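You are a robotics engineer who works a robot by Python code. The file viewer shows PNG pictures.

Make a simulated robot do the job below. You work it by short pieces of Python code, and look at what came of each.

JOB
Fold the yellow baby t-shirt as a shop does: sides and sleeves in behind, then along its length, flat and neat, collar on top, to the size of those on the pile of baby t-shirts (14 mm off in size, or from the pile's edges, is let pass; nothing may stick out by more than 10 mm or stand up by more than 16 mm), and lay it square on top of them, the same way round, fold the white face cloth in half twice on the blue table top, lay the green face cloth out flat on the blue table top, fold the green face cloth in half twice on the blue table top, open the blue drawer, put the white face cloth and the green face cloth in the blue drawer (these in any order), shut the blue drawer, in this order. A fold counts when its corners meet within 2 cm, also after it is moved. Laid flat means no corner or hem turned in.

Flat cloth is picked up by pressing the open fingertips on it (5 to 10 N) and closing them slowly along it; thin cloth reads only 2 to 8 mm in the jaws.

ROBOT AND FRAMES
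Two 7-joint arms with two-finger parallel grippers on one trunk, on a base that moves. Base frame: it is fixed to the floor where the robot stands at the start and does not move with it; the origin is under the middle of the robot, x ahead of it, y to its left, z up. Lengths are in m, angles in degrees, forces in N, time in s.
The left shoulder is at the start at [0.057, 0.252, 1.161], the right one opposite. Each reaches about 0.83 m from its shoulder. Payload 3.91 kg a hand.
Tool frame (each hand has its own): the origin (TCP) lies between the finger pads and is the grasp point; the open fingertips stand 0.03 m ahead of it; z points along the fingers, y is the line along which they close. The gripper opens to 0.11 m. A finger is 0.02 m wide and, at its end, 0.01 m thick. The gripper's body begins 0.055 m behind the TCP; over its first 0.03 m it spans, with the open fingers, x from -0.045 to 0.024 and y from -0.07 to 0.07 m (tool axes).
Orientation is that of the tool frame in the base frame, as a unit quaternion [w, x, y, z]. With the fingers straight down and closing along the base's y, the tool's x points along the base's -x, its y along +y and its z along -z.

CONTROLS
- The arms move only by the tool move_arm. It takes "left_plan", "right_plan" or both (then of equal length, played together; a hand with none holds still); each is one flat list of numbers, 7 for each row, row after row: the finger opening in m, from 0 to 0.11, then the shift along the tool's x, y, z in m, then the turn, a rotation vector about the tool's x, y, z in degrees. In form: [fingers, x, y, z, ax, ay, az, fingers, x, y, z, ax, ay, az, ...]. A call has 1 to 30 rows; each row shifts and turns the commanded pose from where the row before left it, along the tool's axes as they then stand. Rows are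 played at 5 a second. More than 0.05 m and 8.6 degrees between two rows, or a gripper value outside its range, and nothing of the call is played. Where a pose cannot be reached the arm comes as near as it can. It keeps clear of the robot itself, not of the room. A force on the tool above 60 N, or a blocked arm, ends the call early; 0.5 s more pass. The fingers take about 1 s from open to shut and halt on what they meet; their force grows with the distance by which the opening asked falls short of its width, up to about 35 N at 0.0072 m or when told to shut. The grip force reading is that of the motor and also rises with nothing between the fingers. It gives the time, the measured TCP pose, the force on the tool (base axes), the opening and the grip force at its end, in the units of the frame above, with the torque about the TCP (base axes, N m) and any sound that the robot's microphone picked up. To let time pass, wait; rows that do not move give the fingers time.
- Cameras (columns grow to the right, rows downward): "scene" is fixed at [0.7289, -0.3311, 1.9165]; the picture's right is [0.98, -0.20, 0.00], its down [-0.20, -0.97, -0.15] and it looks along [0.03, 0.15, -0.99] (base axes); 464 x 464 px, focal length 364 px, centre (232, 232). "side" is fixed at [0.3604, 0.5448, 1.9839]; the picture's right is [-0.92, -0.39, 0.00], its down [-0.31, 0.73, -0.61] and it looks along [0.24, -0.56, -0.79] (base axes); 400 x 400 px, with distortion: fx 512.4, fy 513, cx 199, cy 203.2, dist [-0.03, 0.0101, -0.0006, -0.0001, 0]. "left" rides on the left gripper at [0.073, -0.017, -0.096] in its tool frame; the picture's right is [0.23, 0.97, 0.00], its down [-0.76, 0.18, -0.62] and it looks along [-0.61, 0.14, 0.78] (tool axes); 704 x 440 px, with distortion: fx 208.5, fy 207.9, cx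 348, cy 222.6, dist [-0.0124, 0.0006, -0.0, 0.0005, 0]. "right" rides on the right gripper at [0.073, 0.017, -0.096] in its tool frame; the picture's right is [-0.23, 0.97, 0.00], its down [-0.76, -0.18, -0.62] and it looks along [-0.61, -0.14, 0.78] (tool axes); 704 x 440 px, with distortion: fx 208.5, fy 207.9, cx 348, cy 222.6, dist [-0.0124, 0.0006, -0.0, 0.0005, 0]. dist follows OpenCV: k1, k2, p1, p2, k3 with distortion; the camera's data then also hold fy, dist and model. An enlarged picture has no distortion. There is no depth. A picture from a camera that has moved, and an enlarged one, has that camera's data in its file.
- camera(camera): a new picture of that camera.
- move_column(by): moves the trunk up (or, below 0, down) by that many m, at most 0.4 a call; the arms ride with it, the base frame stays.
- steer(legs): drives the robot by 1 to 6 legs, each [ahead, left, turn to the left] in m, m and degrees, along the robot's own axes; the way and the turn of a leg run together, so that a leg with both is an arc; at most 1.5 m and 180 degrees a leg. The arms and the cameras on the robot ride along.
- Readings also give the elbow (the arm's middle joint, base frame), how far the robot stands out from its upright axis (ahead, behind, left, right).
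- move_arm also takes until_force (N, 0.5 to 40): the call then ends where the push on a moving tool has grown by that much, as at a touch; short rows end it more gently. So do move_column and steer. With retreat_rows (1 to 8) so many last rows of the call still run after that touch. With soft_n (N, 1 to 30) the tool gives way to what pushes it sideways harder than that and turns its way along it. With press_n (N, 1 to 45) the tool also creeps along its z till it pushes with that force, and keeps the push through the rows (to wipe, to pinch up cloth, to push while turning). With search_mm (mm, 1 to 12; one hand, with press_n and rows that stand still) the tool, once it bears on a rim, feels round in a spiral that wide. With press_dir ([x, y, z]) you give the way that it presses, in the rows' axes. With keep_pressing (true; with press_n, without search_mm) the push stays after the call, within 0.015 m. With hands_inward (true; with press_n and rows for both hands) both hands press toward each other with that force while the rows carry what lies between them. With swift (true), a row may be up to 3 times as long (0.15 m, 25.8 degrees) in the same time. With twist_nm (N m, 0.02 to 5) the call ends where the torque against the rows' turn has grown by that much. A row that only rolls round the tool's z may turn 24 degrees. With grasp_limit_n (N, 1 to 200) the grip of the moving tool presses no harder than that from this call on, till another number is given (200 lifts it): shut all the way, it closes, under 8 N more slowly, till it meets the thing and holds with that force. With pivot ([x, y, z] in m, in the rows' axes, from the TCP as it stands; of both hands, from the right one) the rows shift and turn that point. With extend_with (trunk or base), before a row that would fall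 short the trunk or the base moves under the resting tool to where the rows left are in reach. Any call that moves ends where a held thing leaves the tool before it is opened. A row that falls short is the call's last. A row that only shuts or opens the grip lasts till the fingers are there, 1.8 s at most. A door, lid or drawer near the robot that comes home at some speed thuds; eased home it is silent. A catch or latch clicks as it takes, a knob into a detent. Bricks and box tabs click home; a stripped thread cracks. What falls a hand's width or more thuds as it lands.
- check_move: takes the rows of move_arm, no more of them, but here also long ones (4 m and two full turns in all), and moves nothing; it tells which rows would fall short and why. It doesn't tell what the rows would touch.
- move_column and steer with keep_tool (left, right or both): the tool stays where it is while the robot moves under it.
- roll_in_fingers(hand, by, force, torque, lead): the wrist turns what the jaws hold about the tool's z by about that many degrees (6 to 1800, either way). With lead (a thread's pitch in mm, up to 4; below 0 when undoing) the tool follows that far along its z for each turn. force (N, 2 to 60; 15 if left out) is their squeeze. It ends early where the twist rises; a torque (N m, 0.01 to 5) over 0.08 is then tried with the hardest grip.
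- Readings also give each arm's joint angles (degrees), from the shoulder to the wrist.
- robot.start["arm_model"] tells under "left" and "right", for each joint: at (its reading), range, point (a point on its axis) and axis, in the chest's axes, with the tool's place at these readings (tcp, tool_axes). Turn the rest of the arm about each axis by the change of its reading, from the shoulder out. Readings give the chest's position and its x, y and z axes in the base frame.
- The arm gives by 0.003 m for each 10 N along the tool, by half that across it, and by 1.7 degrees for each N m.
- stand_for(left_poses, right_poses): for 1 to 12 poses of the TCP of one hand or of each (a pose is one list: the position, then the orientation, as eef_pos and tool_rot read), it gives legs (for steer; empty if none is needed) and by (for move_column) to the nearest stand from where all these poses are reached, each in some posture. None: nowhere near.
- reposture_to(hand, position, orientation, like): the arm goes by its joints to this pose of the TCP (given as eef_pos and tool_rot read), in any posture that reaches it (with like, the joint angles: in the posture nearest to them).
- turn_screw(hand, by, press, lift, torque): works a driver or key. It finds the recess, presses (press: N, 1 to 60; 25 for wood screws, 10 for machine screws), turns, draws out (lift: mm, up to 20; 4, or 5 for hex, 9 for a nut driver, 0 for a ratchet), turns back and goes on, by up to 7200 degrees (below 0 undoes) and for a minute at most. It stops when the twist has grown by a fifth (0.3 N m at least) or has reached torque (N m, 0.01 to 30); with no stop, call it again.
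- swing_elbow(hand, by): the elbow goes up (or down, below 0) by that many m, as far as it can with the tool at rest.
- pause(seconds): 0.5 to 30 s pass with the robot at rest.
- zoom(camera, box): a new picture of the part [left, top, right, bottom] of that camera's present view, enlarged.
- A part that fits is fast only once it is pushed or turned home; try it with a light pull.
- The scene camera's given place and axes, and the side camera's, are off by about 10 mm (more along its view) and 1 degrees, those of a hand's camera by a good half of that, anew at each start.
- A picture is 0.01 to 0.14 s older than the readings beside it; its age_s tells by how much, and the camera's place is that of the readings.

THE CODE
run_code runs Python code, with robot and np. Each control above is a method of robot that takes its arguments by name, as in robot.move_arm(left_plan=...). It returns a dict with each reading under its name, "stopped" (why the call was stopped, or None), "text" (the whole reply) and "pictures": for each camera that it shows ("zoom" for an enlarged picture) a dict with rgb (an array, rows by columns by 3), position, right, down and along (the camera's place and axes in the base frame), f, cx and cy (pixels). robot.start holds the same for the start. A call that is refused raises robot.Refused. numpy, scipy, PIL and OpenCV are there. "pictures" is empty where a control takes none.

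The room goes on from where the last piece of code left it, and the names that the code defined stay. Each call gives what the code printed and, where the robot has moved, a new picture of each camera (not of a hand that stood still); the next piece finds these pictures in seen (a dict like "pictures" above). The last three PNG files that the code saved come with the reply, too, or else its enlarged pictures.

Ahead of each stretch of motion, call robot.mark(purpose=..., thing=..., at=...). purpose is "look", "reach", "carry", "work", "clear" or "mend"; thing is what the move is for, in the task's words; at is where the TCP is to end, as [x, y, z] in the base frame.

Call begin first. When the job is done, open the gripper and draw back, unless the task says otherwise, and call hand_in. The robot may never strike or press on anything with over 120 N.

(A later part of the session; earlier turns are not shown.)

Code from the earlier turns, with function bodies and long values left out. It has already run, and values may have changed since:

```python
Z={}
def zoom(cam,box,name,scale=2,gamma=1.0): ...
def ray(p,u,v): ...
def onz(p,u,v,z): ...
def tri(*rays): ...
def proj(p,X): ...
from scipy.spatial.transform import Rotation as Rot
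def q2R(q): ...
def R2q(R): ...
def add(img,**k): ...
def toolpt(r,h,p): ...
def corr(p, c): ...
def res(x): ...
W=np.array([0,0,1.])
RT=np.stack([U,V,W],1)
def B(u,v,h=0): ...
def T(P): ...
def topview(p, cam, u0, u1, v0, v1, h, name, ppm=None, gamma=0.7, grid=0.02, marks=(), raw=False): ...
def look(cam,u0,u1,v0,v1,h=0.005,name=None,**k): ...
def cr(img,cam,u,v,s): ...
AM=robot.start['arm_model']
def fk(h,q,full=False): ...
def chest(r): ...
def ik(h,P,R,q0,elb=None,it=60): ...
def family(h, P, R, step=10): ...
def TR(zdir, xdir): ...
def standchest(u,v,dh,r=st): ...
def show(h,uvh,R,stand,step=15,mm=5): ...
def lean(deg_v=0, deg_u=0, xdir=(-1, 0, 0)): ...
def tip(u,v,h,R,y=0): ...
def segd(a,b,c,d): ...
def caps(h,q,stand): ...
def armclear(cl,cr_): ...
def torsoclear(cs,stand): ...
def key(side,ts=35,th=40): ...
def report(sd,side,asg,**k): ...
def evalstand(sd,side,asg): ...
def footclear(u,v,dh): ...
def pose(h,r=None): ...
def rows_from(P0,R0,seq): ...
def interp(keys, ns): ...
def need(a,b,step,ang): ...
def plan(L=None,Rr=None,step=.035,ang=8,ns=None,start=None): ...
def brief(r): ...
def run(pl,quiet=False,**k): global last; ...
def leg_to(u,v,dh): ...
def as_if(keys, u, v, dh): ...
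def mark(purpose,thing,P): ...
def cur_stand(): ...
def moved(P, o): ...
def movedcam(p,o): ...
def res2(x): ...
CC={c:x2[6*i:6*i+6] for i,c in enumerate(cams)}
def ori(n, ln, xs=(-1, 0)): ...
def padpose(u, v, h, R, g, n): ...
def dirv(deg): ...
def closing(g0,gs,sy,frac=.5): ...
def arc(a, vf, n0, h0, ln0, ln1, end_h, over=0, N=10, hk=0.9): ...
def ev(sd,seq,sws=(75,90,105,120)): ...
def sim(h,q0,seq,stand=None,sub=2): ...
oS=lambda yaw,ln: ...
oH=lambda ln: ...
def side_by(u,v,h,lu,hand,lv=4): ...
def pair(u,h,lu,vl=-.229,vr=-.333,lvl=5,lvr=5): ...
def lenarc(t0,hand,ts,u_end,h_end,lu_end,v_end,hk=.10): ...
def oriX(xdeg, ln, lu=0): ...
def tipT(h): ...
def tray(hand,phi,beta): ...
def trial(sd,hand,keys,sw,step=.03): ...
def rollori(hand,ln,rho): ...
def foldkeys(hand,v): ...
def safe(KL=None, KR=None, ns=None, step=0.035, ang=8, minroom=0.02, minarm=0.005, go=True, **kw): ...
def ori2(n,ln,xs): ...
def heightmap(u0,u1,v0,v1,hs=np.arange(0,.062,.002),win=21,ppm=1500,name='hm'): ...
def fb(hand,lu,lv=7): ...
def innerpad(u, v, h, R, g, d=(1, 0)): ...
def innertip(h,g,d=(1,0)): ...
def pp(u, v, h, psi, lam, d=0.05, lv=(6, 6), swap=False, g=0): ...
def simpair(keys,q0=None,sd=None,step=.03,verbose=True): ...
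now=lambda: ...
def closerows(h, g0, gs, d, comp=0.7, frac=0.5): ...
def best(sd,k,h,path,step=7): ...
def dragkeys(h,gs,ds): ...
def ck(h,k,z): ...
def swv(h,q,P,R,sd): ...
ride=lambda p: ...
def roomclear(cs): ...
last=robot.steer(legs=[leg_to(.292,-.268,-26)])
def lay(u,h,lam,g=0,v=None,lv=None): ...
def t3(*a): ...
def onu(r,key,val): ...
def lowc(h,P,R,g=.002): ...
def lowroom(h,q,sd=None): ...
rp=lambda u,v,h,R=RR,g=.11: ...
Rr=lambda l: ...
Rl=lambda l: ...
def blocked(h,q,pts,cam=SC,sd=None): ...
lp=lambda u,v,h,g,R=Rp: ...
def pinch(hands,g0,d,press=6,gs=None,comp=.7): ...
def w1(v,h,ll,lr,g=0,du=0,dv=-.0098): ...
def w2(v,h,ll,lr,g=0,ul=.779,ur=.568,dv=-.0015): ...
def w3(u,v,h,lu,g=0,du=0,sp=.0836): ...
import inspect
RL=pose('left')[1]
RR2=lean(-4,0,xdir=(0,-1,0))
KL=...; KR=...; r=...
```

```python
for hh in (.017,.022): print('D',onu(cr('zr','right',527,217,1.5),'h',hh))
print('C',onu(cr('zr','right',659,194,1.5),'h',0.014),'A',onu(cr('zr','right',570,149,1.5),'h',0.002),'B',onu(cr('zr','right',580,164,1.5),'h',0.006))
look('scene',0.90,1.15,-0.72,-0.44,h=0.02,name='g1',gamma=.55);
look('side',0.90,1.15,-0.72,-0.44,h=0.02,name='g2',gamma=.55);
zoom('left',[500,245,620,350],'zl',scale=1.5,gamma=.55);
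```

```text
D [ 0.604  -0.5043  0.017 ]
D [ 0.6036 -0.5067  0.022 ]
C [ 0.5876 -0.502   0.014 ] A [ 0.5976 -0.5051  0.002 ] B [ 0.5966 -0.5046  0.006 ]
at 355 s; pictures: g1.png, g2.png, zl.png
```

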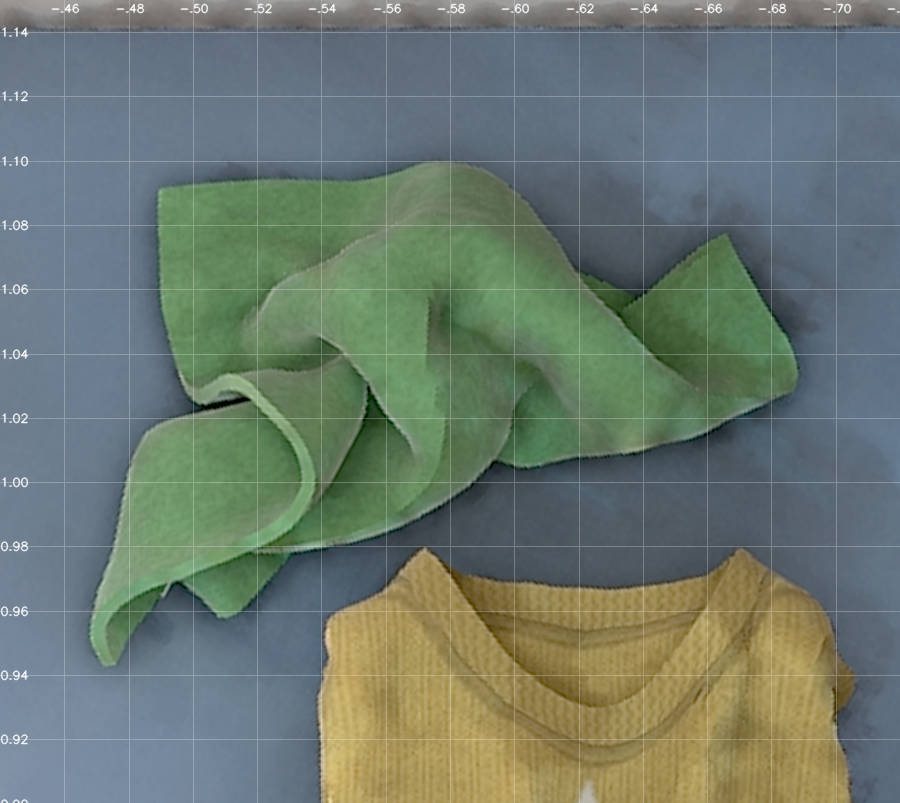

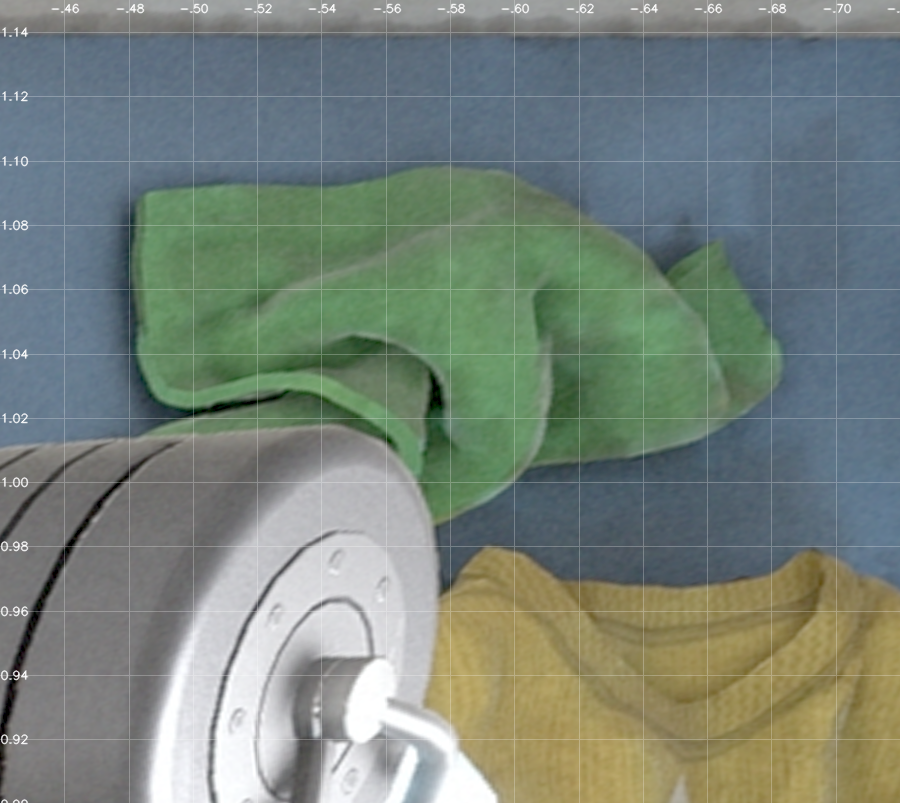

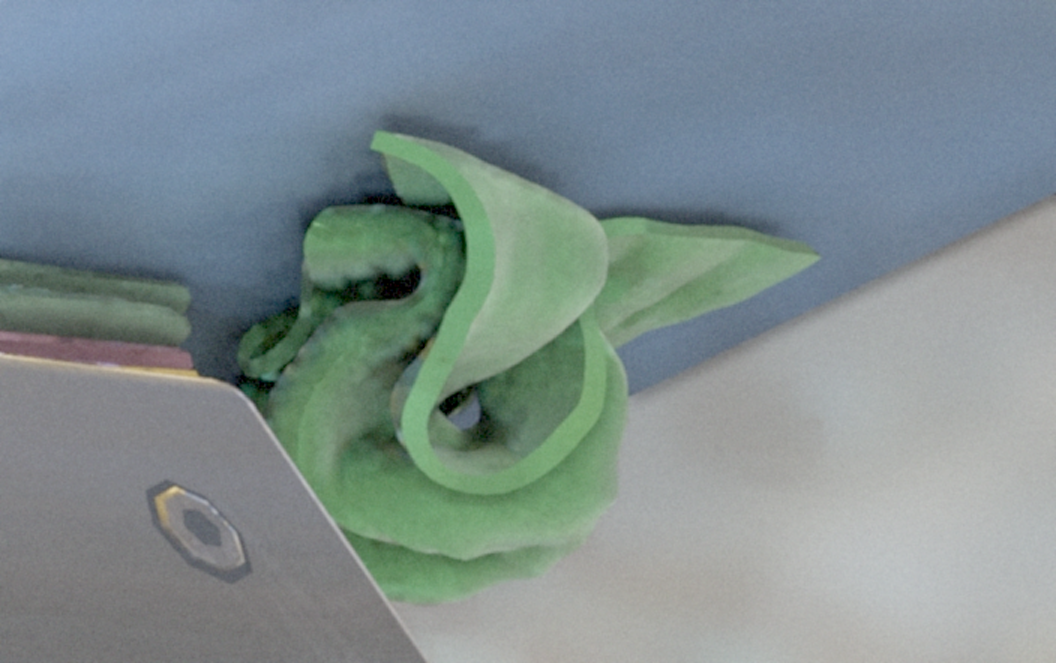

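```python
def sray(cam,u,v,h=.02):
    q=corr(robot.start['pictures'][cam],CC[cam]);o=np.array(q['position']);d=B(u,v,h)-o;return o,d/np.linalg.norm(d)
def ts(uv,*a,cam='scene',h=.02):
    X,e=tri(sray(cam,*uv,h),*[cr(*x) for x in a]);return T(X).round(4),np.round(e,4)
print('corner1',ts((0.944,-0.474),('zl','left',377,140,1.5)))
print('corner2',ts((1.091,-0.489),('zl','left',818,257,1.5)))
# visible edge: left picture polyline against scene polyline
Lp=[(377,140),(410,152),(445,172),(470,205),(481,250),(478,295),(455,335),(430,385),(414,425),(425,462),(470,485),(530,470),(580,425),(595,380),(588,325)]
Sp=np.array([(0.944,-0.474),(0.949,-0.4705),(0.956,-0.4705),(0.962,-0.476),(0.967,-0.486),(0.973,-0.5),(0.979,-0.514),(0.986,-0.528),(0.997,-0.535),(1.01,-0.533),(1.022,-0.525),(1.03,-0.515),(1.029,-0.506),(1.026,-0.499)])
tt=np.linspace(0,len(Sp)-1,200);Sd=np.stack([np.interp(tt,range(len(Sp)),Sp[:,k]) for k in(0,1)],1)
for p in Lp:
    res=[ts(s,('zl','left',*p,1.5)) for s in Sd];e=np.array([r[1][0] for r in res])
    mins=[i for i in range(len(e)) if (i==0 or e[i]<=e[i-1]) and (i==len(e)-1 or e[i]<e[i+1]) and e[i]<.004]
    print(p,[(res[i][0].tolist(),float(e[i])) for i in mins])
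for p in [(385,165),(400,198),(450,205)]: print(p,onu(cr('zl','left',*p,1.5),'h',0.002))
look('scene',0.92,1.04,-0.55,-0.44,h=0.02,name='g1',gamma=.55,grid=.01);
print(T(np.array(Z['zl']['position'])))
```

```text
corner1 (array([ 0.9466, -0.4756,  0.0059]), array([0.0027, 0.0027]))
corner2 (array([ 1.0947, -0.4912,  0.0078]), array([0.0029, 0.0029]))
(377, 140) [([0.9466, -0.4756, 0.0059], 0.0027), ([0.9865, -0.5017, -0.0177], 0.0), ([1.0378, -0.5313, -0.0463], 0.0002)]
(410, 152) [([0.9465, -0.474, 0.0109], 0.0004), ([0.9788, -0.4925, -0.0066], 0.0001), ([1.0411, -0.5276, -0.04], 0.0)]
(445, 172) [([0.9477, -0.4719, 0.0176], 0.0001), ([0.9718, -0.4854, 0.0051], 0.0001), ([1.0421, -0.524, -0.0308], 0.0001)]
(470, 205) [([0.9461, -0.4714, 0.0265], 0.0001), ([0.9668, -0.4831, 0.0164], 0.0001), ([1.0385, -0.5226, -0.0185], 0.0001)]
(481, 250) [([0.9412, -0.473, 0.0372], 0.0001), ([0.9654, -0.4868, 0.026], 0.0), ([1.0318, -0.5245, -0.0046], 0.0)]
(478, 295) [([0.9354, -0.4755, 0.0468], 0.0006), ([0.9662, -0.4943, 0.033], 0.0), ([1.0231, -0.5274, 0.0081], 0.0002)]
(455, 335) [([0.9311, -0.4783, 0.0543], 0.0037), ([0.9707, -0.507, 0.0357], 0.0), ([1.0116, -0.5323, 0.0182], 0.0001)]
(430, 385) [([0.977, -0.5232, 0.0395], 0.0), ([0.994, -0.5345, 0.0325], 0.0001)]
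(414, 425) [([0.977, -0.5302, 0.046], 0.002), ([0.9785, -0.5311, 0.0454], 0.0021), ([0.9809, -0.5326, 0.0446], 0.0022), ([0.9832, -0.534, 0.0437], 0.0023), ([0.9848, -0.535, 0.0431], 0.0024), ([0.9871, -0.5364, 0.0423], 0.0025)]
(425, 462) [([0.9729, -0.53, 0.0552], 0.0024), ([0.9744, -0.5309, 0.0547], 0.0025), ([0.9767, -0.5323, 0.0539], 0.0026), ([0.9782, -0.5333, 0.0533], 0.0027), ([0.9805, -0.5347, 0.0525], 0.0028), ([0.9828, -0.5362, 0.0517], 0.0029)]
(470, 485) [([0.9699, -0.5249, 0.0628], 0.0), ([0.9841, -0.5344, 0.0578], 0.0)]
(530, 470) [([0.9232, -0.4787, 0.0819], 0.0028), ([0.958, -0.5039, 0.0689], 0.0001), ([1.0005, -0.5306, 0.0544], 0.0002)]
(580, 425) [([0.9308, -0.4736, 0.0751], 0.0), ([0.9498, -0.4848, 0.0684], 0.0), ([1.0142, -0.5225, 0.0458], 0.0002)]
(595, 380) [([0.9422, -0.4728, 0.0656], 0.0002), ([0.9436, -0.4737, 0.065], 0.0003), ([0.9445, -0.4743, 0.0647], 0.0004), ([0.9459, -0.4752, 0.0641], 0.0005), ([0.9468, -0.4758, 0.0637], 0.0006), ([0.9482, -0.4767, 0.0632], 0.0007), ([1.022, -0.5173, 0.0362], 0.0001)]
(588, 325) [([0.9461, -0.4707, 0.055], 0.0017), ([0.9475, -0.4716, 0.0544], 0.0018), ([0.9484, -0.4722, 0.054], 0.0019), ([0.9494, -0.4729, 0.0536], 0.002), ([0.9508, -0.4738, 0.053], 0.0021), ([0.9517, -0.4744, 0.0526], 0.0022), ([0.9527, -0.475, 0.0521], 0.0023), ([1.0288, -0.514, 0.0229], 0.0001)]
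(385, 165) [ 0.9613 -0.4894  0.002 ]
(400, 198) [ 0.9766 -0.5006  0.002 ]
(450, 205) [ 0.9915 -0.5005  0.002 ]
[ 0.6233 -0.2942  0.1899]
at 355 s; pictures: g1.png
```

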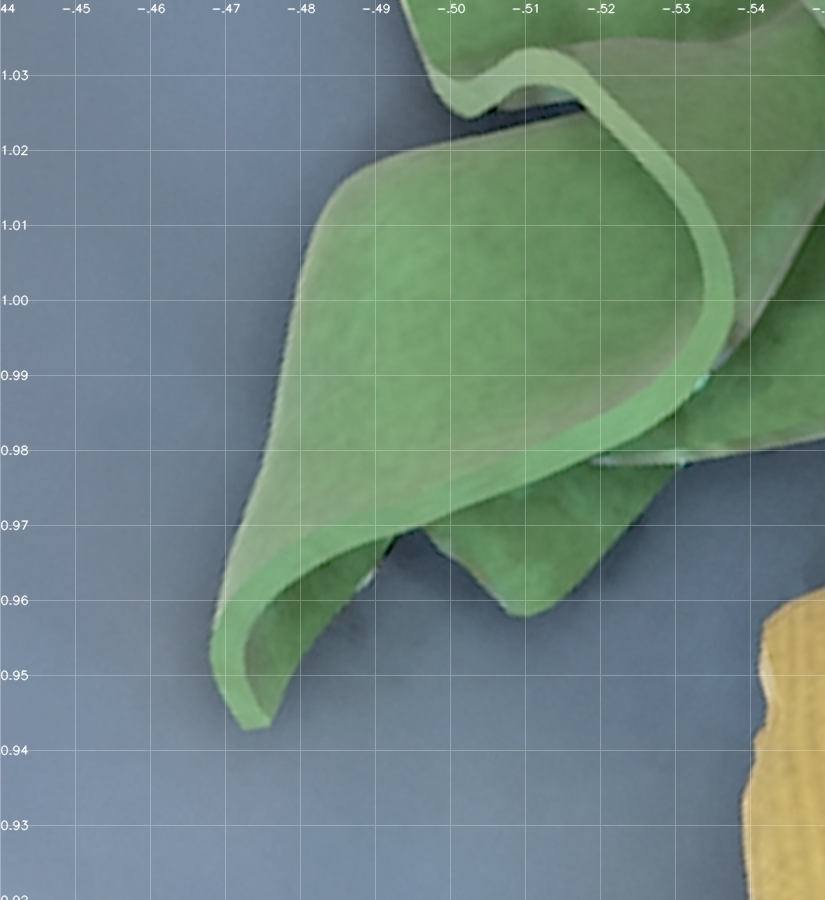

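```python
def azR(az,tilt,roll=0):
    # fingers point toward azimuth az, tilted from the vertical; camera on the near (lower) side
    a=np.radians(az);t=np.radians(tilt);f=np.array([np.cos(a),np.sin(a),0])
    R=TR(np.sin(t)*f-np.cos(t)*W,-f);return R@Rot.from_rotvec([0,0,np.radians(roll)]).as_matrix()
Rg=azR(-22,32)
Pg=np.array([0.959,-0.486,0.0115]);zg=RT.T@Rg[:,2]
pre=Pg-zg*0.045
KL=[(0.028,*tip(0.78,-0.40,0.085,Rot.from_matrix([RL,Rg]).mean().as_matrix())),(0.028,*tip(*pre,Rg)),(0.028,*tip(*Pg,Rg))]
k0=now()
simpair([k0]+[(k,k0[1]) for k in KL]);print(pre)
```

```text
1 n 5 err 0.000 0.000 arm 0.056 room 0.038 torso 0.094 [ 131   26 -125  113   73  -53   63] [ 119   25 -114  117   85  -64  -24]
2 n 6 err 0.000 0.000 arm 0.061 room 0.038 torso 0.081 [ 118   13 -122   76   65  -51   85] [ 119   25 -114  117   85  -64  -24]
3 n 2 err 0.000 0.000 arm 0.121 room 0.038 torso 0.075 [ 112   10 -123   65   66  -47   80] [ 119   25 -114  117   85  -64  -24]
[ 0.9369 -0.4771  0.0497]
at 355 s; pictures: none, as the robot has not moved
```

```python
mark('reach','green face cloth',KL[-1][1])
r=safe(KL[:2],None,ns=[5,6])
zoom('left',[270,110,430,260],'zl',scale=1.3,gamma=.55);
```

```text
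hand room 0.102 rows 11 room 0.106 arm 0.056 every row is in reach OK
left tip [ 0.9364 -0.4768  0.0502] z [ 0.49 -0.2  -0.85] x [-0.78  0.32 -0.53] open 0.0283 grip 0.0 F [-1.2  0.4  0.6] 
    q [116.6, 13.7, -120.2, 76.3, 63.2, -52.7, 83.8] elb [ 0.777 -0.163  0.377]
right tip [ 0.6098 -0.4997  0.0534] z [ 0.    0.07 -1.  ] x [-0.   -1.   -0.07] open 0.0501 grip 0.1 F [ 0.   0.  -0.2] 
    q [118.9, 24.9, -114.5, 116.5, 84.9, -64.4, -24.5] elb [ 0.467 -0.761  0.391]
t 357.4 stopped None stand [ 0.293 -0.269] -25.7 chest [ 0.33  -0.286  0.388] [-0.422, 0.093]
["left joints allow a turn about the tool's z of: [260.0, -150.0]", 'stops so far: 3']
at 357 s; pictures: scene, left, side, zl.png
```

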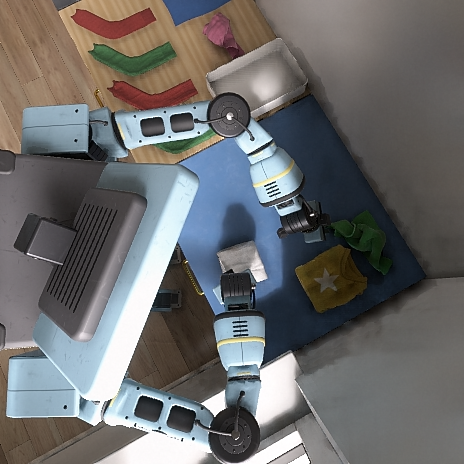

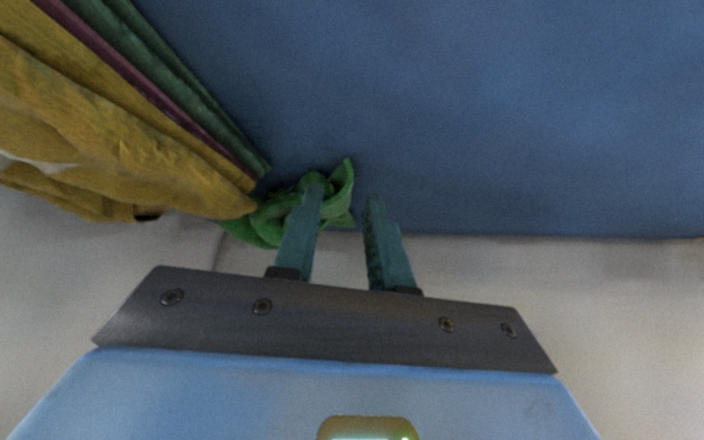

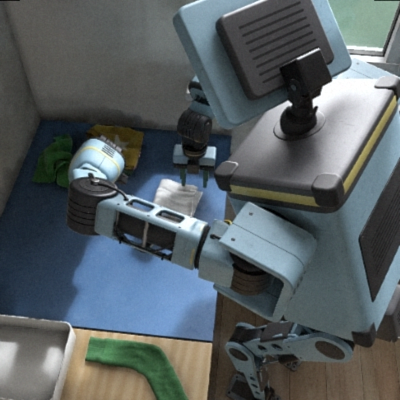

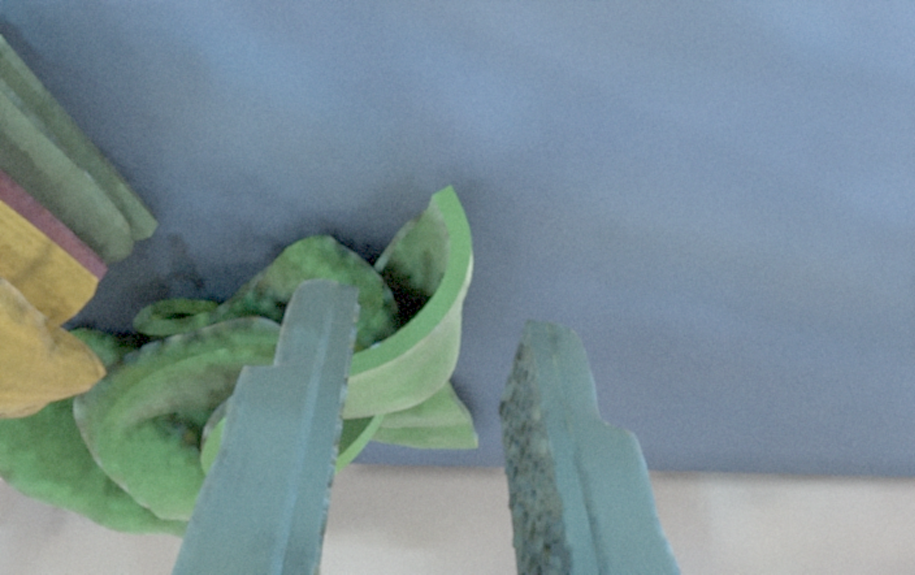

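```python
P0,R0=pose('left')
def intool(X,h='left'):
    P,R=pose(h);return (R.T@(B(*X)-P)).round(4)
c1=onu(cr('zl','left',442,192,1.3),'h',0.008);print(c1,intool(c1))
print(ts((0.944,-0.474),('zl','left',442,192,1.3)))
for s,p in [((0.955,-0.4705),(460,250)),((0.962,-0.476),(447,297)),((0.967,-0.486),(410,337)),((0.972,-0.497),(365,362))]:
    X,e=ts(s,('zl','left',*p,1.3));print(X,e,intool(X))
for p in[(377,265),(320,238)]:
    X=onu(cr('zl','left',*p,1.3),'h',0.01);print(X,intool(X))
```

```text
[ 0.9475 -0.4821  0.008 ] [ 0.012  -0.0009  0.0722]
(array([ 0.9448, -0.4773,  0.0119]), array([0.004, 0.004]))
[ 0.9536 -0.4743  0.0197] [0.004 0.004] [0.0035 0.0087 0.0638]
[ 0.9587 -0.4787  0.0274] [0.0025 0.0025] [-0.006   0.0065  0.0606]
[ 0.9615 -0.4877  0.0352] [0.0013 0.0013] [-0.0152 -0.0007  0.0572]
[ 0.965  -0.4984  0.0396] [0.0012 0.0012] [-0.0237 -0.0093  0.0573]
[ 0.9715 -0.5028  0.01  ] [-0.0145 -0.0111  0.0864]
[ 0.9599 -0.5133  0.01  ] [-0.0088 -0.0251  0.0828]
at 357 s; pictures: none, as the robot has not moved
```

```python
Pt=P0+R0@np.array([-0.005,0.001,0.049]);print(T(Pt+R0[:,2]*.03))
mark('reach','green face cloth',Pt)
r=safe([(0.026,Pt,R0),(0.0,Pt,R0)],None,ns=[4,2])
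zoom('left',[270,130,430,280],'zl',scale=1.3,gamma=.55);
```

```text
[ 0.9649 -0.4871  0.0113]
hand room 0.064 rows 6 room 0.068 arm 0.119 every row is in reach OK
left tip [ 0.966  -0.4865  0.0114] z [ 0.49 -0.2  -0.85] x [-0.78  0.32 -0.53] open 0.0042 grip 5.6 F [-1.2  0.3  0.8] 
    q [111.0, 9.3, -121.0, 62.5, 65.9, -47.1, 76.9] elb [ 0.767 -0.187  0.343]
right tip [ 0.6098 -0.4997  0.0533] z [ 0.    0.07 -1.  ] x [-0.   -1.   -0.07] open 0.0501 grip 0.0 F [ 0.2 -0.1 -0.2] 
    q [119.0, 24.9, -114.5, 116.6, 85.0, -64.4, -24.5] elb [ 0.467 -0.761  0.391]
t 368.7 stopped None stand [ 0.293 -0.269] -25.7 chest [ 0.33  -0.286  0.387] [-0.422, 0.093]
["left joints allow a turn about the tool's z of: [250.0, -150.0]", 'stops so far: 3']
at 369 s; pictures: scene, left, side, zl.png
```

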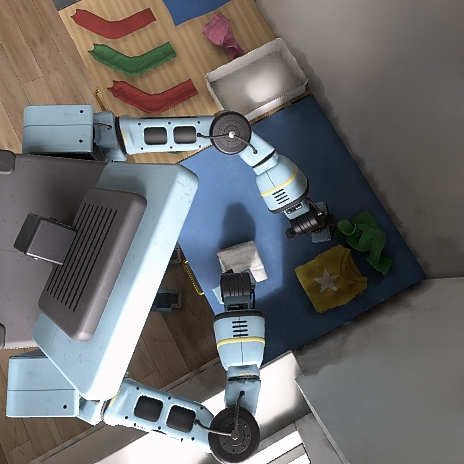

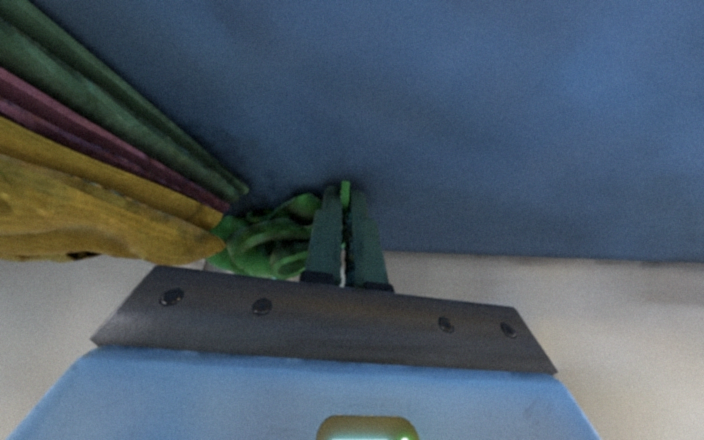

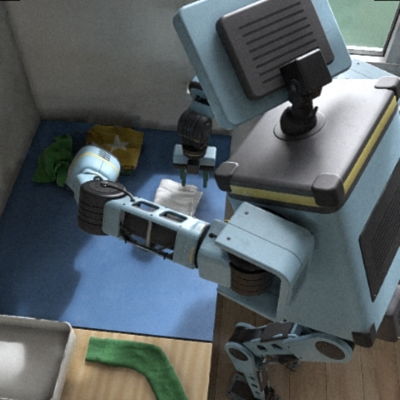

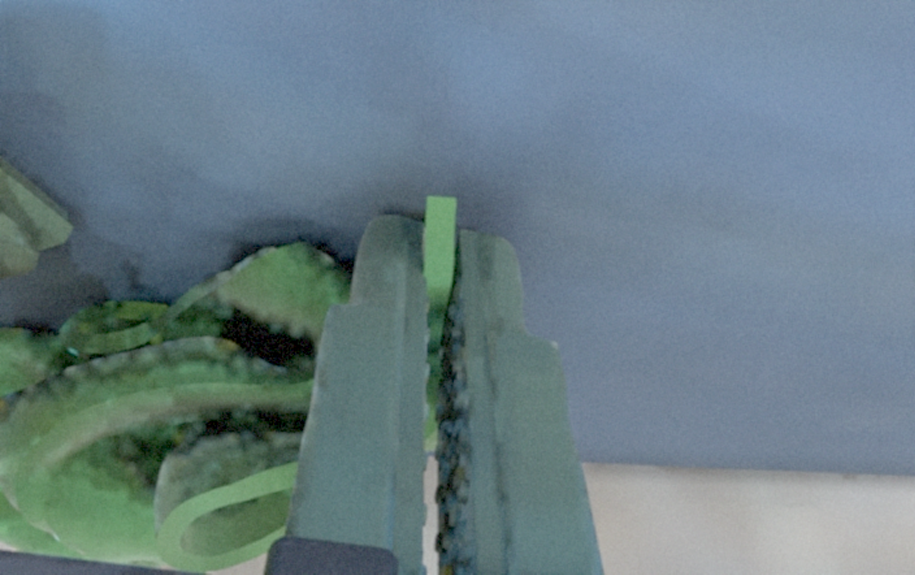

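```python
print(np.array(AM['left']['range']),np.array(AM['right']['range']))
k0=now()
def Rl(xaz,lv,lu): 
    a=np.radians(xaz);return lean(lv,lu,xdir=(np.cos(a),np.sin(a),0))
KL=[(0,*tip(0.972,-0.455,0.04,Rg)),(0,*tip(0.985,-0.37,0.085,Rl(135,10,-28))),(0,*tip(0.965,-0.26,0.16,Rl(110,3,-28))),(0,*tip(0.87,-0.20,0.28,Rl(95,-5,-28))),(0,*tip(0.80,-0.19,0.34,Rl(90,-8,-28)))]
simpair([k0]+[(k,k0[1]) for k in KL]);
```

```text
[[ -66.  170.]
 [ -23.  147.]
 [-147.  147.]
 [   2.  144.]
 [-164.  164.]
 [-115.  115.]
 [-172.  172.]] [[ -66.  170.]
 [ -23.  147.]
 [-147.  147.]
 [   2.  144.]
 [-164.  164.]
 [-115.  115.]
 [-172.  172.]]
1 n 2 err 0.000 0.000 arm 0.140 room 0.038 torso 0.081 [ 116   16 -121   72   65  -48   78] [ 119   25 -115  117   85  -64  -24]
2 n 4 err 0.000 0.000 arm 0.168 room 0.038 torso 0.094 [ 126   28 -127   85   72  -49   47] [ 119   25 -115  117   85  -64  -24]
3 n 5 err 0.000 0.000 arm 0.217 room 0.038 torso 0.107 [ 143   42 -134  103   75  -57   19] [ 119   25 -115  117   85  -64  -24]
4 n 6 err 0.000 0.000 arm 0.267 room 0.038 torso 0.107 [ 165   50 -133  123   87  -77    7] [ 119   25 -115  117   85  -64  -24]
5 n 4 err 0.000 0.000 arm 0.272 room 0.038 torso 0.107 [ 170   52 -121  131   97  -92    7] [ 119   25 -115  117   85  -64  -24]
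at 369 s; pictures: none, as the robot has not moved
```

```python
KL=[(0,P0*0+Pt,R0)]+KL[:3]+[(0,*tip(0.89,-0.20,0.26,Rl(95,-5,-28))),(0,*tip(0.83,-0.18,0.32,Rl(90,-8,-28)))]
mark('carry','green face cloth',KL[-1][1])
r=safe(KL,None,ns=[1,3,4,5,5,4])
zoom('scene',[200,130,360,290],'zs',scale=1.5,gamma=.6);
zoom('side',[20,100,220,300],'zd',scale=1.5,gamma=.6);
```

```text
hand room 0.064 rows 22 room 0.068 arm 0.129 every row is in reach OK
left tip [ 0.8281 -0.1795  0.3197] z [ 0.46  0.12 -0.88] x [-0.06  0.99  0.11] open 0.0039 grip 5.0 F [-0.5  0.4 -0.1] 
    q [153.8, 57.9, -108.3, 128.9, 88.1, -98.4, 3.4] elb [0.718 0.102 0.501]
right tip [ 0.6098 -0.4997  0.0533] z [ 0.    0.07 -1.  ] x [-0.   -1.   -0.07] open 0.0501 grip 0.0 F [-0.  -0.1 -0.1] 
    q [118.7, 24.9, -114.6, 116.4, 84.8, -64.3, -24.6] elb [ 0.467 -0.761  0.392]
t 373.6 stopped None stand [ 0.293 -0.269] -25.7 chest [ 0.33  -0.286  0.389] [-0.422, 0.093]
["left joints allow a turn about the tool's z of: [170.0, -160.0]", 'stops so far: 3']
at 374 s; pictures: scene, left, side, zs.png, zd.png
```

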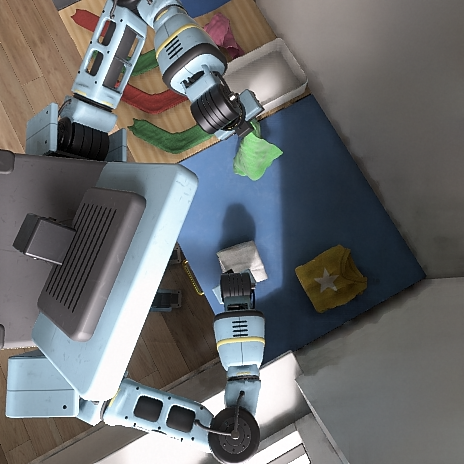

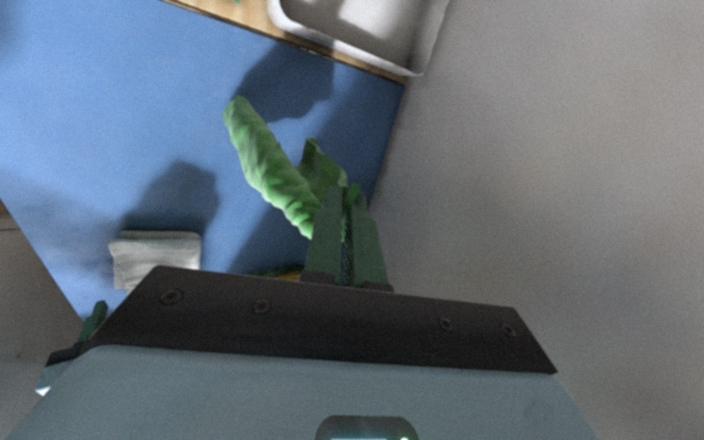

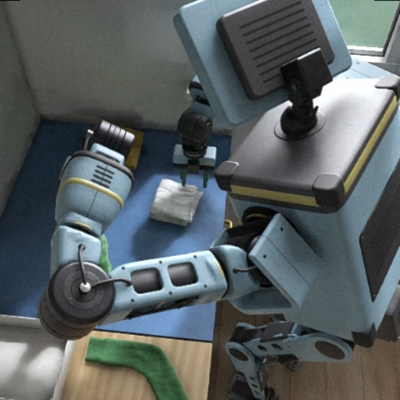

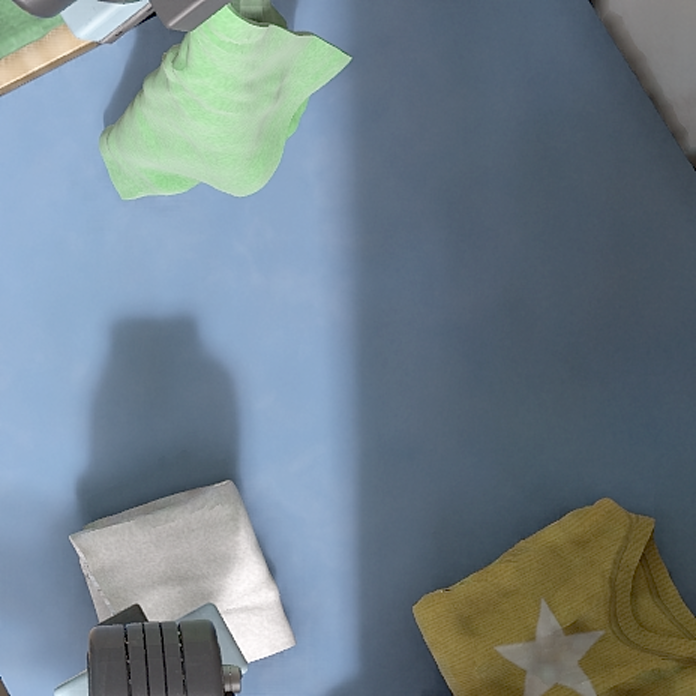

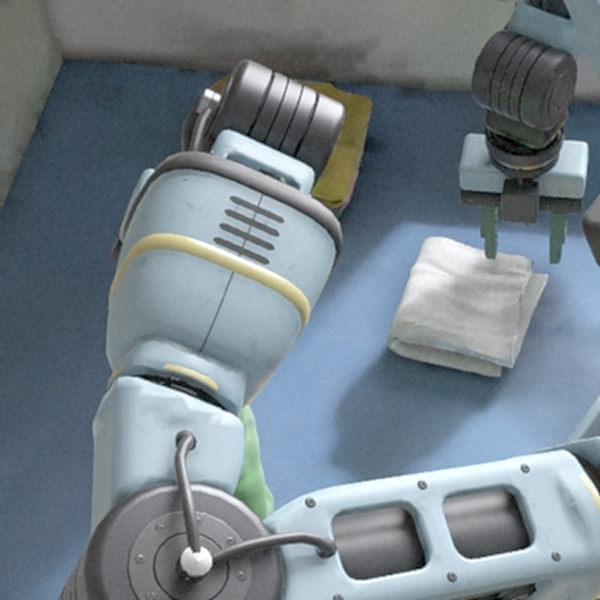

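```python
zoom('scene',[222,115,297,190],'zs',scale=2,gamma=1.3);
zoom('left',[200,80,390,260],'zl',scale=1.5,gamma=.7);
zoom('side',[75,215,135,275],'zd',scale=1.5,gamma=.8);
print(T(np.array(Z['zl']['position'])))
```

```text
[ 0.7509 -0.1235  0.4298]
at 377 s; pictures: zs.png, zl.png, zd.png
```

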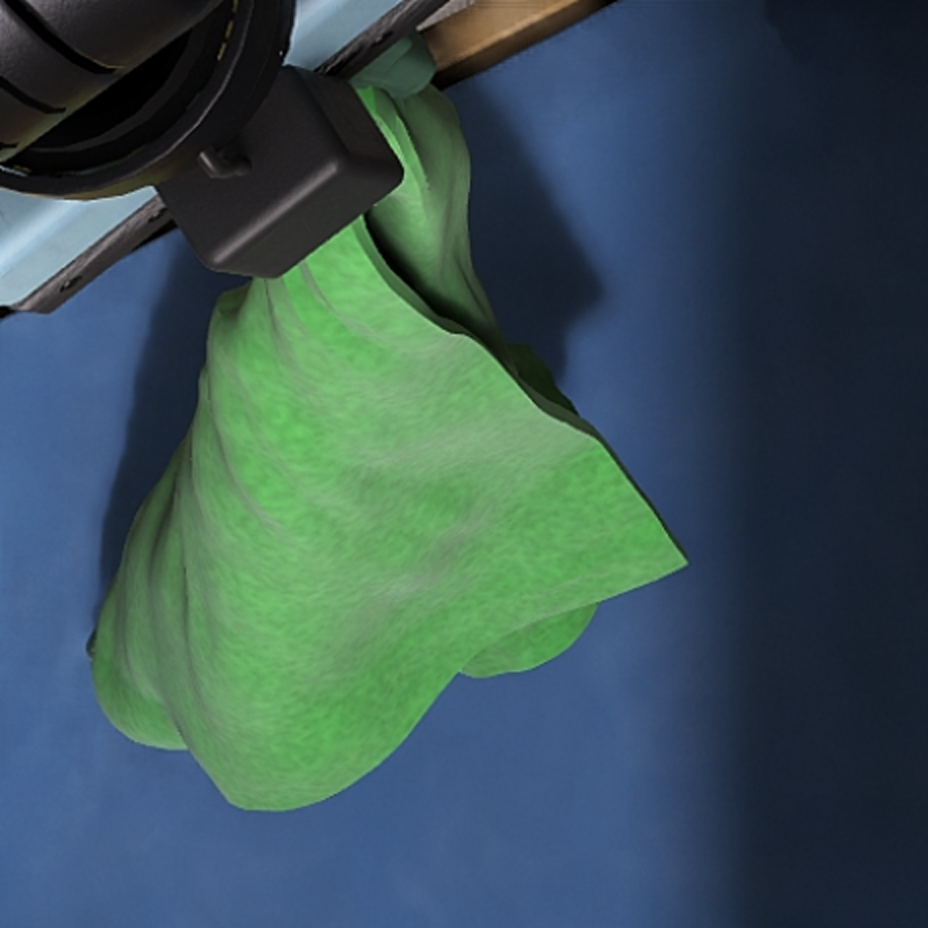

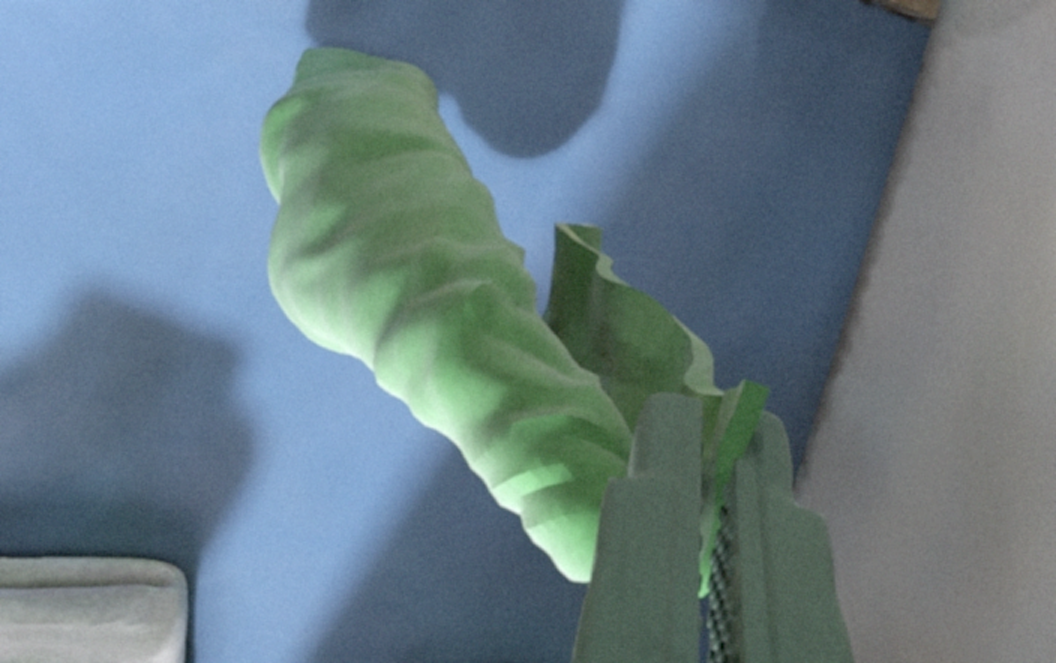

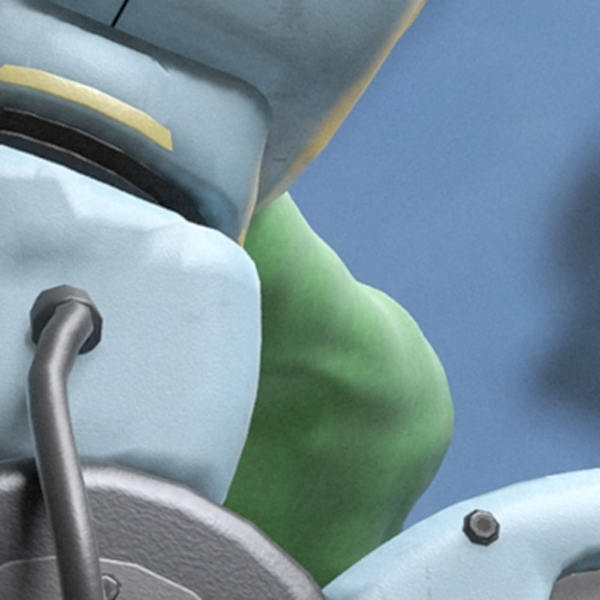

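```python
g0=tipT('left')
def raysph(r,c,rad):
    o,d=r;d=d/np.linalg.norm(d);oc=o-B(*c);b=oc@d;disc=b*b-(oc@oc-rad*rad)
    return T(o+d*(-b+np.sqrt(max(disc,0)))).round(4)
for rad in(.20,.215,.23): print(rad,raysph(cr('zs','scene',687,563,2),g0,rad))
print('edge pt',raysph(cr('zs','scene',598,437,2),g0,.18),raysph(cr('zs','scene',470,335,2),g0,.135))
c2=raysph(cr('zs','scene',687,563,2),g0,.215)
for p,rad in(((600,602),.22),((470,665),.228),((380,765),.245),((250,808),.26)): X=raysph(cr('zs','scene',*p,2),g0,rad);print(p,X,np.linalg.norm(X-c2).round(3))
print('corner4?',raysph(cr('zl','left',580,230,1.5),g0,.235))
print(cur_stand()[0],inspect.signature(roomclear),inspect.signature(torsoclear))
```

```text
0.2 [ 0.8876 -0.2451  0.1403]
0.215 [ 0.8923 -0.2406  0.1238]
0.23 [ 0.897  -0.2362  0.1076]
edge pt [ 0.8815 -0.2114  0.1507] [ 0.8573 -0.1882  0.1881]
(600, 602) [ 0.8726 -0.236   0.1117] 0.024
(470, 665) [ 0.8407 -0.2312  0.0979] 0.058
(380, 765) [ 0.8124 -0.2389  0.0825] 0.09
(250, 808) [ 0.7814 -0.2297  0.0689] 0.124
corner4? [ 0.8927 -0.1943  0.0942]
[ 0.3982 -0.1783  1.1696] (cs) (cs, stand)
at 377 s; pictures: none, as the robot has not moved
```

```python
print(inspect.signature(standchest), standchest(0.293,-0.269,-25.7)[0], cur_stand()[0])
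k0=now();q={h:np.array(last[h+'_joint angles']) for h in('left','right')}
S1=(0.20,-0.215,0)
for f in np.linspace(0,1,6)[1:]:
    s=np.array([0.293,-0.269,-25.7])*(1-f)+np.array(S1)*f;sd=standchest(*s)
    print(s.round(3),end=' ');q=simpair([k0,k0],q0=q,sd=sd)
def rz(d): return Rot.from_rotvec([0,0,np.radians(d)]).as_matrix()
RLh=pose('left')[1]
Lk=(0,*tip(0.74,-0.135,0.335,rz(-90)@RLh))
c2n=np.array([0.74-0.061,-0.135-0.064,0.139]);e23=np.array([.21,.84,-.5]);e12=np.array([.72,.26,.64])
Rr=TR(e23,-e12)
Rk=(0.04,*tip(*(c2n-0.07*e23+0.015*e12),Rr));Rk2=(0.04,*tip(*(c2n+0.02*e23+0.015*e12),Rr))
H1=[(0,*tip(0.80,-0.105,0.29,lean(0,-20,(0,1,0)))),(0,*tip(0.80,-0.315,0.29,lean(0,-20,(0,-1,0))))]
H2=[(0,*tip(0.84,-0.105,0.22,lean(0,-20,(0,1,0)))),(0,*tip(0.84,-0.315,0.22,lean(0,-20,(0,-1,0))))]
H3=[(0,*tip(0.64,-0.105,0.015,lean(0,-50,(0,1,0)))),(0,*tip(0.64,-0.315,0.012,lean(0,-50,(0,-1,0))))]
simpair([k0,(Lk,Rk),(Lk,Rk2),H1,H2,H3],q0=q,sd=sd);
print(leg_to(*S1))
```

```text
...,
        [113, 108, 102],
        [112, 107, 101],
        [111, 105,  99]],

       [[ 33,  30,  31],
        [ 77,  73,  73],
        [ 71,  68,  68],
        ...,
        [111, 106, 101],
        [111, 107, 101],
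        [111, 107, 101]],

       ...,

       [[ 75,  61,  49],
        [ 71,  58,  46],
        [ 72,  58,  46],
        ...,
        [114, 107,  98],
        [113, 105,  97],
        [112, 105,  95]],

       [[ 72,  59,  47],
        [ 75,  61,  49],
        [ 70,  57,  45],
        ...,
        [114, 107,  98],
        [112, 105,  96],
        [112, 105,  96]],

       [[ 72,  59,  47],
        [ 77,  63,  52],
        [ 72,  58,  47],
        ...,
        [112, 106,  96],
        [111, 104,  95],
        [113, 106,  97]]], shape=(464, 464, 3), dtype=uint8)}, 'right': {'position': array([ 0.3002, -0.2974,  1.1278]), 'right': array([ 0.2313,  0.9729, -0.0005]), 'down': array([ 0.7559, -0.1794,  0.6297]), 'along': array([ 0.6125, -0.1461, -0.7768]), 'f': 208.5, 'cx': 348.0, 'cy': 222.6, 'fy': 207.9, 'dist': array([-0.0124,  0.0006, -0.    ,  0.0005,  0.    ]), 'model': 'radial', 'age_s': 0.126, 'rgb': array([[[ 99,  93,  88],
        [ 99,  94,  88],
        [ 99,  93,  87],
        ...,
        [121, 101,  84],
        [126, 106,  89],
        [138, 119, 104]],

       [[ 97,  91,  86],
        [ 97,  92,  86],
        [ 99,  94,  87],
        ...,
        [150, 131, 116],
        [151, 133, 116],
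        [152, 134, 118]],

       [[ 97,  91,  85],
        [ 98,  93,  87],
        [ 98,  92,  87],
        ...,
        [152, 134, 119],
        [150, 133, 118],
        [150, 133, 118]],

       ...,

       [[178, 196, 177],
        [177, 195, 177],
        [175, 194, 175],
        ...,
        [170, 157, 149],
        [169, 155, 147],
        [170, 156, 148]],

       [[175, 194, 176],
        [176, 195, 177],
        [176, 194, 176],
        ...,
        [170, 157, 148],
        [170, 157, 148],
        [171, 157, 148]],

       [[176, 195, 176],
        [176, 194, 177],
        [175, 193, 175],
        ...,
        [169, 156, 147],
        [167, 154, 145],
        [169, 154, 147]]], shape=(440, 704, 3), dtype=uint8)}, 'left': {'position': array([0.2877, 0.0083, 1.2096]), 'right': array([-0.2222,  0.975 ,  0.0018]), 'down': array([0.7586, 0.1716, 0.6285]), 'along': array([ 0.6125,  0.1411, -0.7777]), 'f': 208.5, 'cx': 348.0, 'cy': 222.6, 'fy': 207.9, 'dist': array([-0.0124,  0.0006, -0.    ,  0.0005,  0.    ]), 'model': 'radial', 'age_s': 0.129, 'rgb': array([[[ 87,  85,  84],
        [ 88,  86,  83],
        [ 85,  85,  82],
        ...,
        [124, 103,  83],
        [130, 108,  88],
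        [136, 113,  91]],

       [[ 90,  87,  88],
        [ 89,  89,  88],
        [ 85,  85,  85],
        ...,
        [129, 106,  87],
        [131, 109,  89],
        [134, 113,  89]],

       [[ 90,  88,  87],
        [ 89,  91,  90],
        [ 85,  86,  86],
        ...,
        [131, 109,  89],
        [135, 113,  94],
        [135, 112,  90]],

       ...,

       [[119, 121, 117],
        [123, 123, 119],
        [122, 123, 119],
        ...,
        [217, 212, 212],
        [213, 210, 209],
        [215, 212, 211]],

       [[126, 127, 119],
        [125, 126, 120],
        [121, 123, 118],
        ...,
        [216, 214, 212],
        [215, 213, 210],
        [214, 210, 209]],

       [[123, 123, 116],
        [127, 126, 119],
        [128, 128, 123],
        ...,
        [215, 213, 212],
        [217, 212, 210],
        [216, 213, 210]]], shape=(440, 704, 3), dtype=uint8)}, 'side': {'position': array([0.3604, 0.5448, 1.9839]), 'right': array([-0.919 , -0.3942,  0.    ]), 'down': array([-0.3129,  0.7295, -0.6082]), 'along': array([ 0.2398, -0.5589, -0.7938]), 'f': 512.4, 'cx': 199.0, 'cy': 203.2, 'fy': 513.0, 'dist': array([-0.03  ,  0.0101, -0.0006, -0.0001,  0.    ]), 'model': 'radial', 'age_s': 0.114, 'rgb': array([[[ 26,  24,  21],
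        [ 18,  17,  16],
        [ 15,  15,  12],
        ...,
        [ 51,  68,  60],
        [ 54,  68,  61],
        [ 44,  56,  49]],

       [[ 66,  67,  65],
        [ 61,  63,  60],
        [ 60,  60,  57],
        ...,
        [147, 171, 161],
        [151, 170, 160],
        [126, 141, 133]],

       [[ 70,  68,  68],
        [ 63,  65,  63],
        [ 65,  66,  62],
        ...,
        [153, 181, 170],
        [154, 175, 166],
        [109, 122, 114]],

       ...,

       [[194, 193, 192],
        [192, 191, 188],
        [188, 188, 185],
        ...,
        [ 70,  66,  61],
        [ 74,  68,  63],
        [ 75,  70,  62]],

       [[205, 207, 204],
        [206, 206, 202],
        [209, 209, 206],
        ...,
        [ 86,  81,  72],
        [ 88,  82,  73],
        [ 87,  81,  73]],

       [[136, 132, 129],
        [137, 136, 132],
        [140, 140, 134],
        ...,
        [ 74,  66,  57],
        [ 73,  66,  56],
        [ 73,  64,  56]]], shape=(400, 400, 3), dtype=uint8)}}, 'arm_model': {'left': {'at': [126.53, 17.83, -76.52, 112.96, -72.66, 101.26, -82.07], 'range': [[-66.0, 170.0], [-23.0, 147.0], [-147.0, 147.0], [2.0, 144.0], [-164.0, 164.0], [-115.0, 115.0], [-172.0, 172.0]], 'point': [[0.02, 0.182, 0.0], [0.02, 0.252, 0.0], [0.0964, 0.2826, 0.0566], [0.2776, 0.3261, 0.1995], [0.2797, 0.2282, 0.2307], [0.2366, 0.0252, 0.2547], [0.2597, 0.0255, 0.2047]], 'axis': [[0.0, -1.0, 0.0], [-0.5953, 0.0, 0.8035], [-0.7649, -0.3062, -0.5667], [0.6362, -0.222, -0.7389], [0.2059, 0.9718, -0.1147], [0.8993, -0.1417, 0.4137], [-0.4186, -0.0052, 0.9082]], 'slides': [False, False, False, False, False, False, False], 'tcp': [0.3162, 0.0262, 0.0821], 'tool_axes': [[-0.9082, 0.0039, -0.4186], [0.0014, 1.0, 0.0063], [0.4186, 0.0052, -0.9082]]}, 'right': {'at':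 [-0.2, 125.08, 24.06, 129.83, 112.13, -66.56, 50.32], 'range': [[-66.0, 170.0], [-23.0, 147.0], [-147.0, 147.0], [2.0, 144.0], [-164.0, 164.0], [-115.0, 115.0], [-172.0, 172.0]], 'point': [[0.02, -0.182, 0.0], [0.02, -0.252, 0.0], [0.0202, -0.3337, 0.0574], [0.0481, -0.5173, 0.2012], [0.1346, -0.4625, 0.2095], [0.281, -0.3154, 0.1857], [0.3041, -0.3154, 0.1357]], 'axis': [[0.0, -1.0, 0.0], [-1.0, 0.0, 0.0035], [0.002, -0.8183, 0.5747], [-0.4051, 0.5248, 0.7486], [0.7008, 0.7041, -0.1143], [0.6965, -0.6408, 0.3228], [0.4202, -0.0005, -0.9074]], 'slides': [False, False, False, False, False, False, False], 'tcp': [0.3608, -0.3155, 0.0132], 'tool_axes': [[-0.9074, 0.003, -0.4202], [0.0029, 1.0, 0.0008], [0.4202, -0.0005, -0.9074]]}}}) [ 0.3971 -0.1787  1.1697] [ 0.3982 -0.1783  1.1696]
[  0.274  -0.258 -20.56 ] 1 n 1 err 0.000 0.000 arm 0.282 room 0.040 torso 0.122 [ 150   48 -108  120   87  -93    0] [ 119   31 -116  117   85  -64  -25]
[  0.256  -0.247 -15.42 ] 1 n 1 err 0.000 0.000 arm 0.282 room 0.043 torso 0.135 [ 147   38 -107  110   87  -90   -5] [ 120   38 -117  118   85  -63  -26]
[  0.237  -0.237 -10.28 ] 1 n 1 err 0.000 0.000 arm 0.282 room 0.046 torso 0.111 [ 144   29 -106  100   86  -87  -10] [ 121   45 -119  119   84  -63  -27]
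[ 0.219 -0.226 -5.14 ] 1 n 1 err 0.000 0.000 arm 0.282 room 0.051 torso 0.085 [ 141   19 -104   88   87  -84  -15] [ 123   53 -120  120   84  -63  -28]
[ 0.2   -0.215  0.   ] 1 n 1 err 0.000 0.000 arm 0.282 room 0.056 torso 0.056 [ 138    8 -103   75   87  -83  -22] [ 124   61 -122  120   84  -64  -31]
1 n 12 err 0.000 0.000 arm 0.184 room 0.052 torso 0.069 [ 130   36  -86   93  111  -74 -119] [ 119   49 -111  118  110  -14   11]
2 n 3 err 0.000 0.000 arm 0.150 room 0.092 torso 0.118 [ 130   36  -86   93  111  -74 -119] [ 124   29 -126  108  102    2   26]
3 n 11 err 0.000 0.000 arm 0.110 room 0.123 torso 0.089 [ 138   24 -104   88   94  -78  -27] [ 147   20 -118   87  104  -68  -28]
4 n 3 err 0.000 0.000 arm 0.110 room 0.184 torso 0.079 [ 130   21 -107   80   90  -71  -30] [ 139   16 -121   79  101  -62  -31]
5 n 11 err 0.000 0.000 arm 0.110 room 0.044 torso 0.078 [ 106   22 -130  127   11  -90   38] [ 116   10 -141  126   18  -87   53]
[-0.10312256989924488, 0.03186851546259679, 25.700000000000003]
at 377 s; pictures: none, as the robot has not moved
```

```python
mark('carry','green face cloth',pose('left')[0])
last=robot.steer(legs=[leg_to(*S1)],keep_tool='both');brief(last)
zoom('scene',[222,115,297,190],'zs',scale=2,gamma=1.3);
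```

```text
left tip [ 0.8294 -0.1844  0.3195] z [ 0.47  0.12 -0.88] x [-0.05  0.99  0.1 ] open 0.0039 grip 4.5 F [-1.4 -0.1  0. ] 
    q [137.9, 9.0, -101.7, 75.9, 85.9, -83.5, -21.5] elb [0.571 0.057 0.507]
right tip [ 0.6072 -0.5028  0.0533] z [-0.    0.07 -1.  ] x [-0.01 -1.   -0.07] open 0.0501 grip 0.1 F [ 0.1  0.1 -0.1] 
    q [122.7, 60.9, -120.4, 120.5, 83.7, -64.7, -30.8] elb [ 0.439 -0.748  0.391]
t 381.5 stopped None stand [ 0.201 -0.213] -0.8 chest [ 0.241 -0.215  0.388] [-0.422, 0.092]
['stops so far: 3']
at 382 s; pictures: scene, right, left, side, zs.png
```

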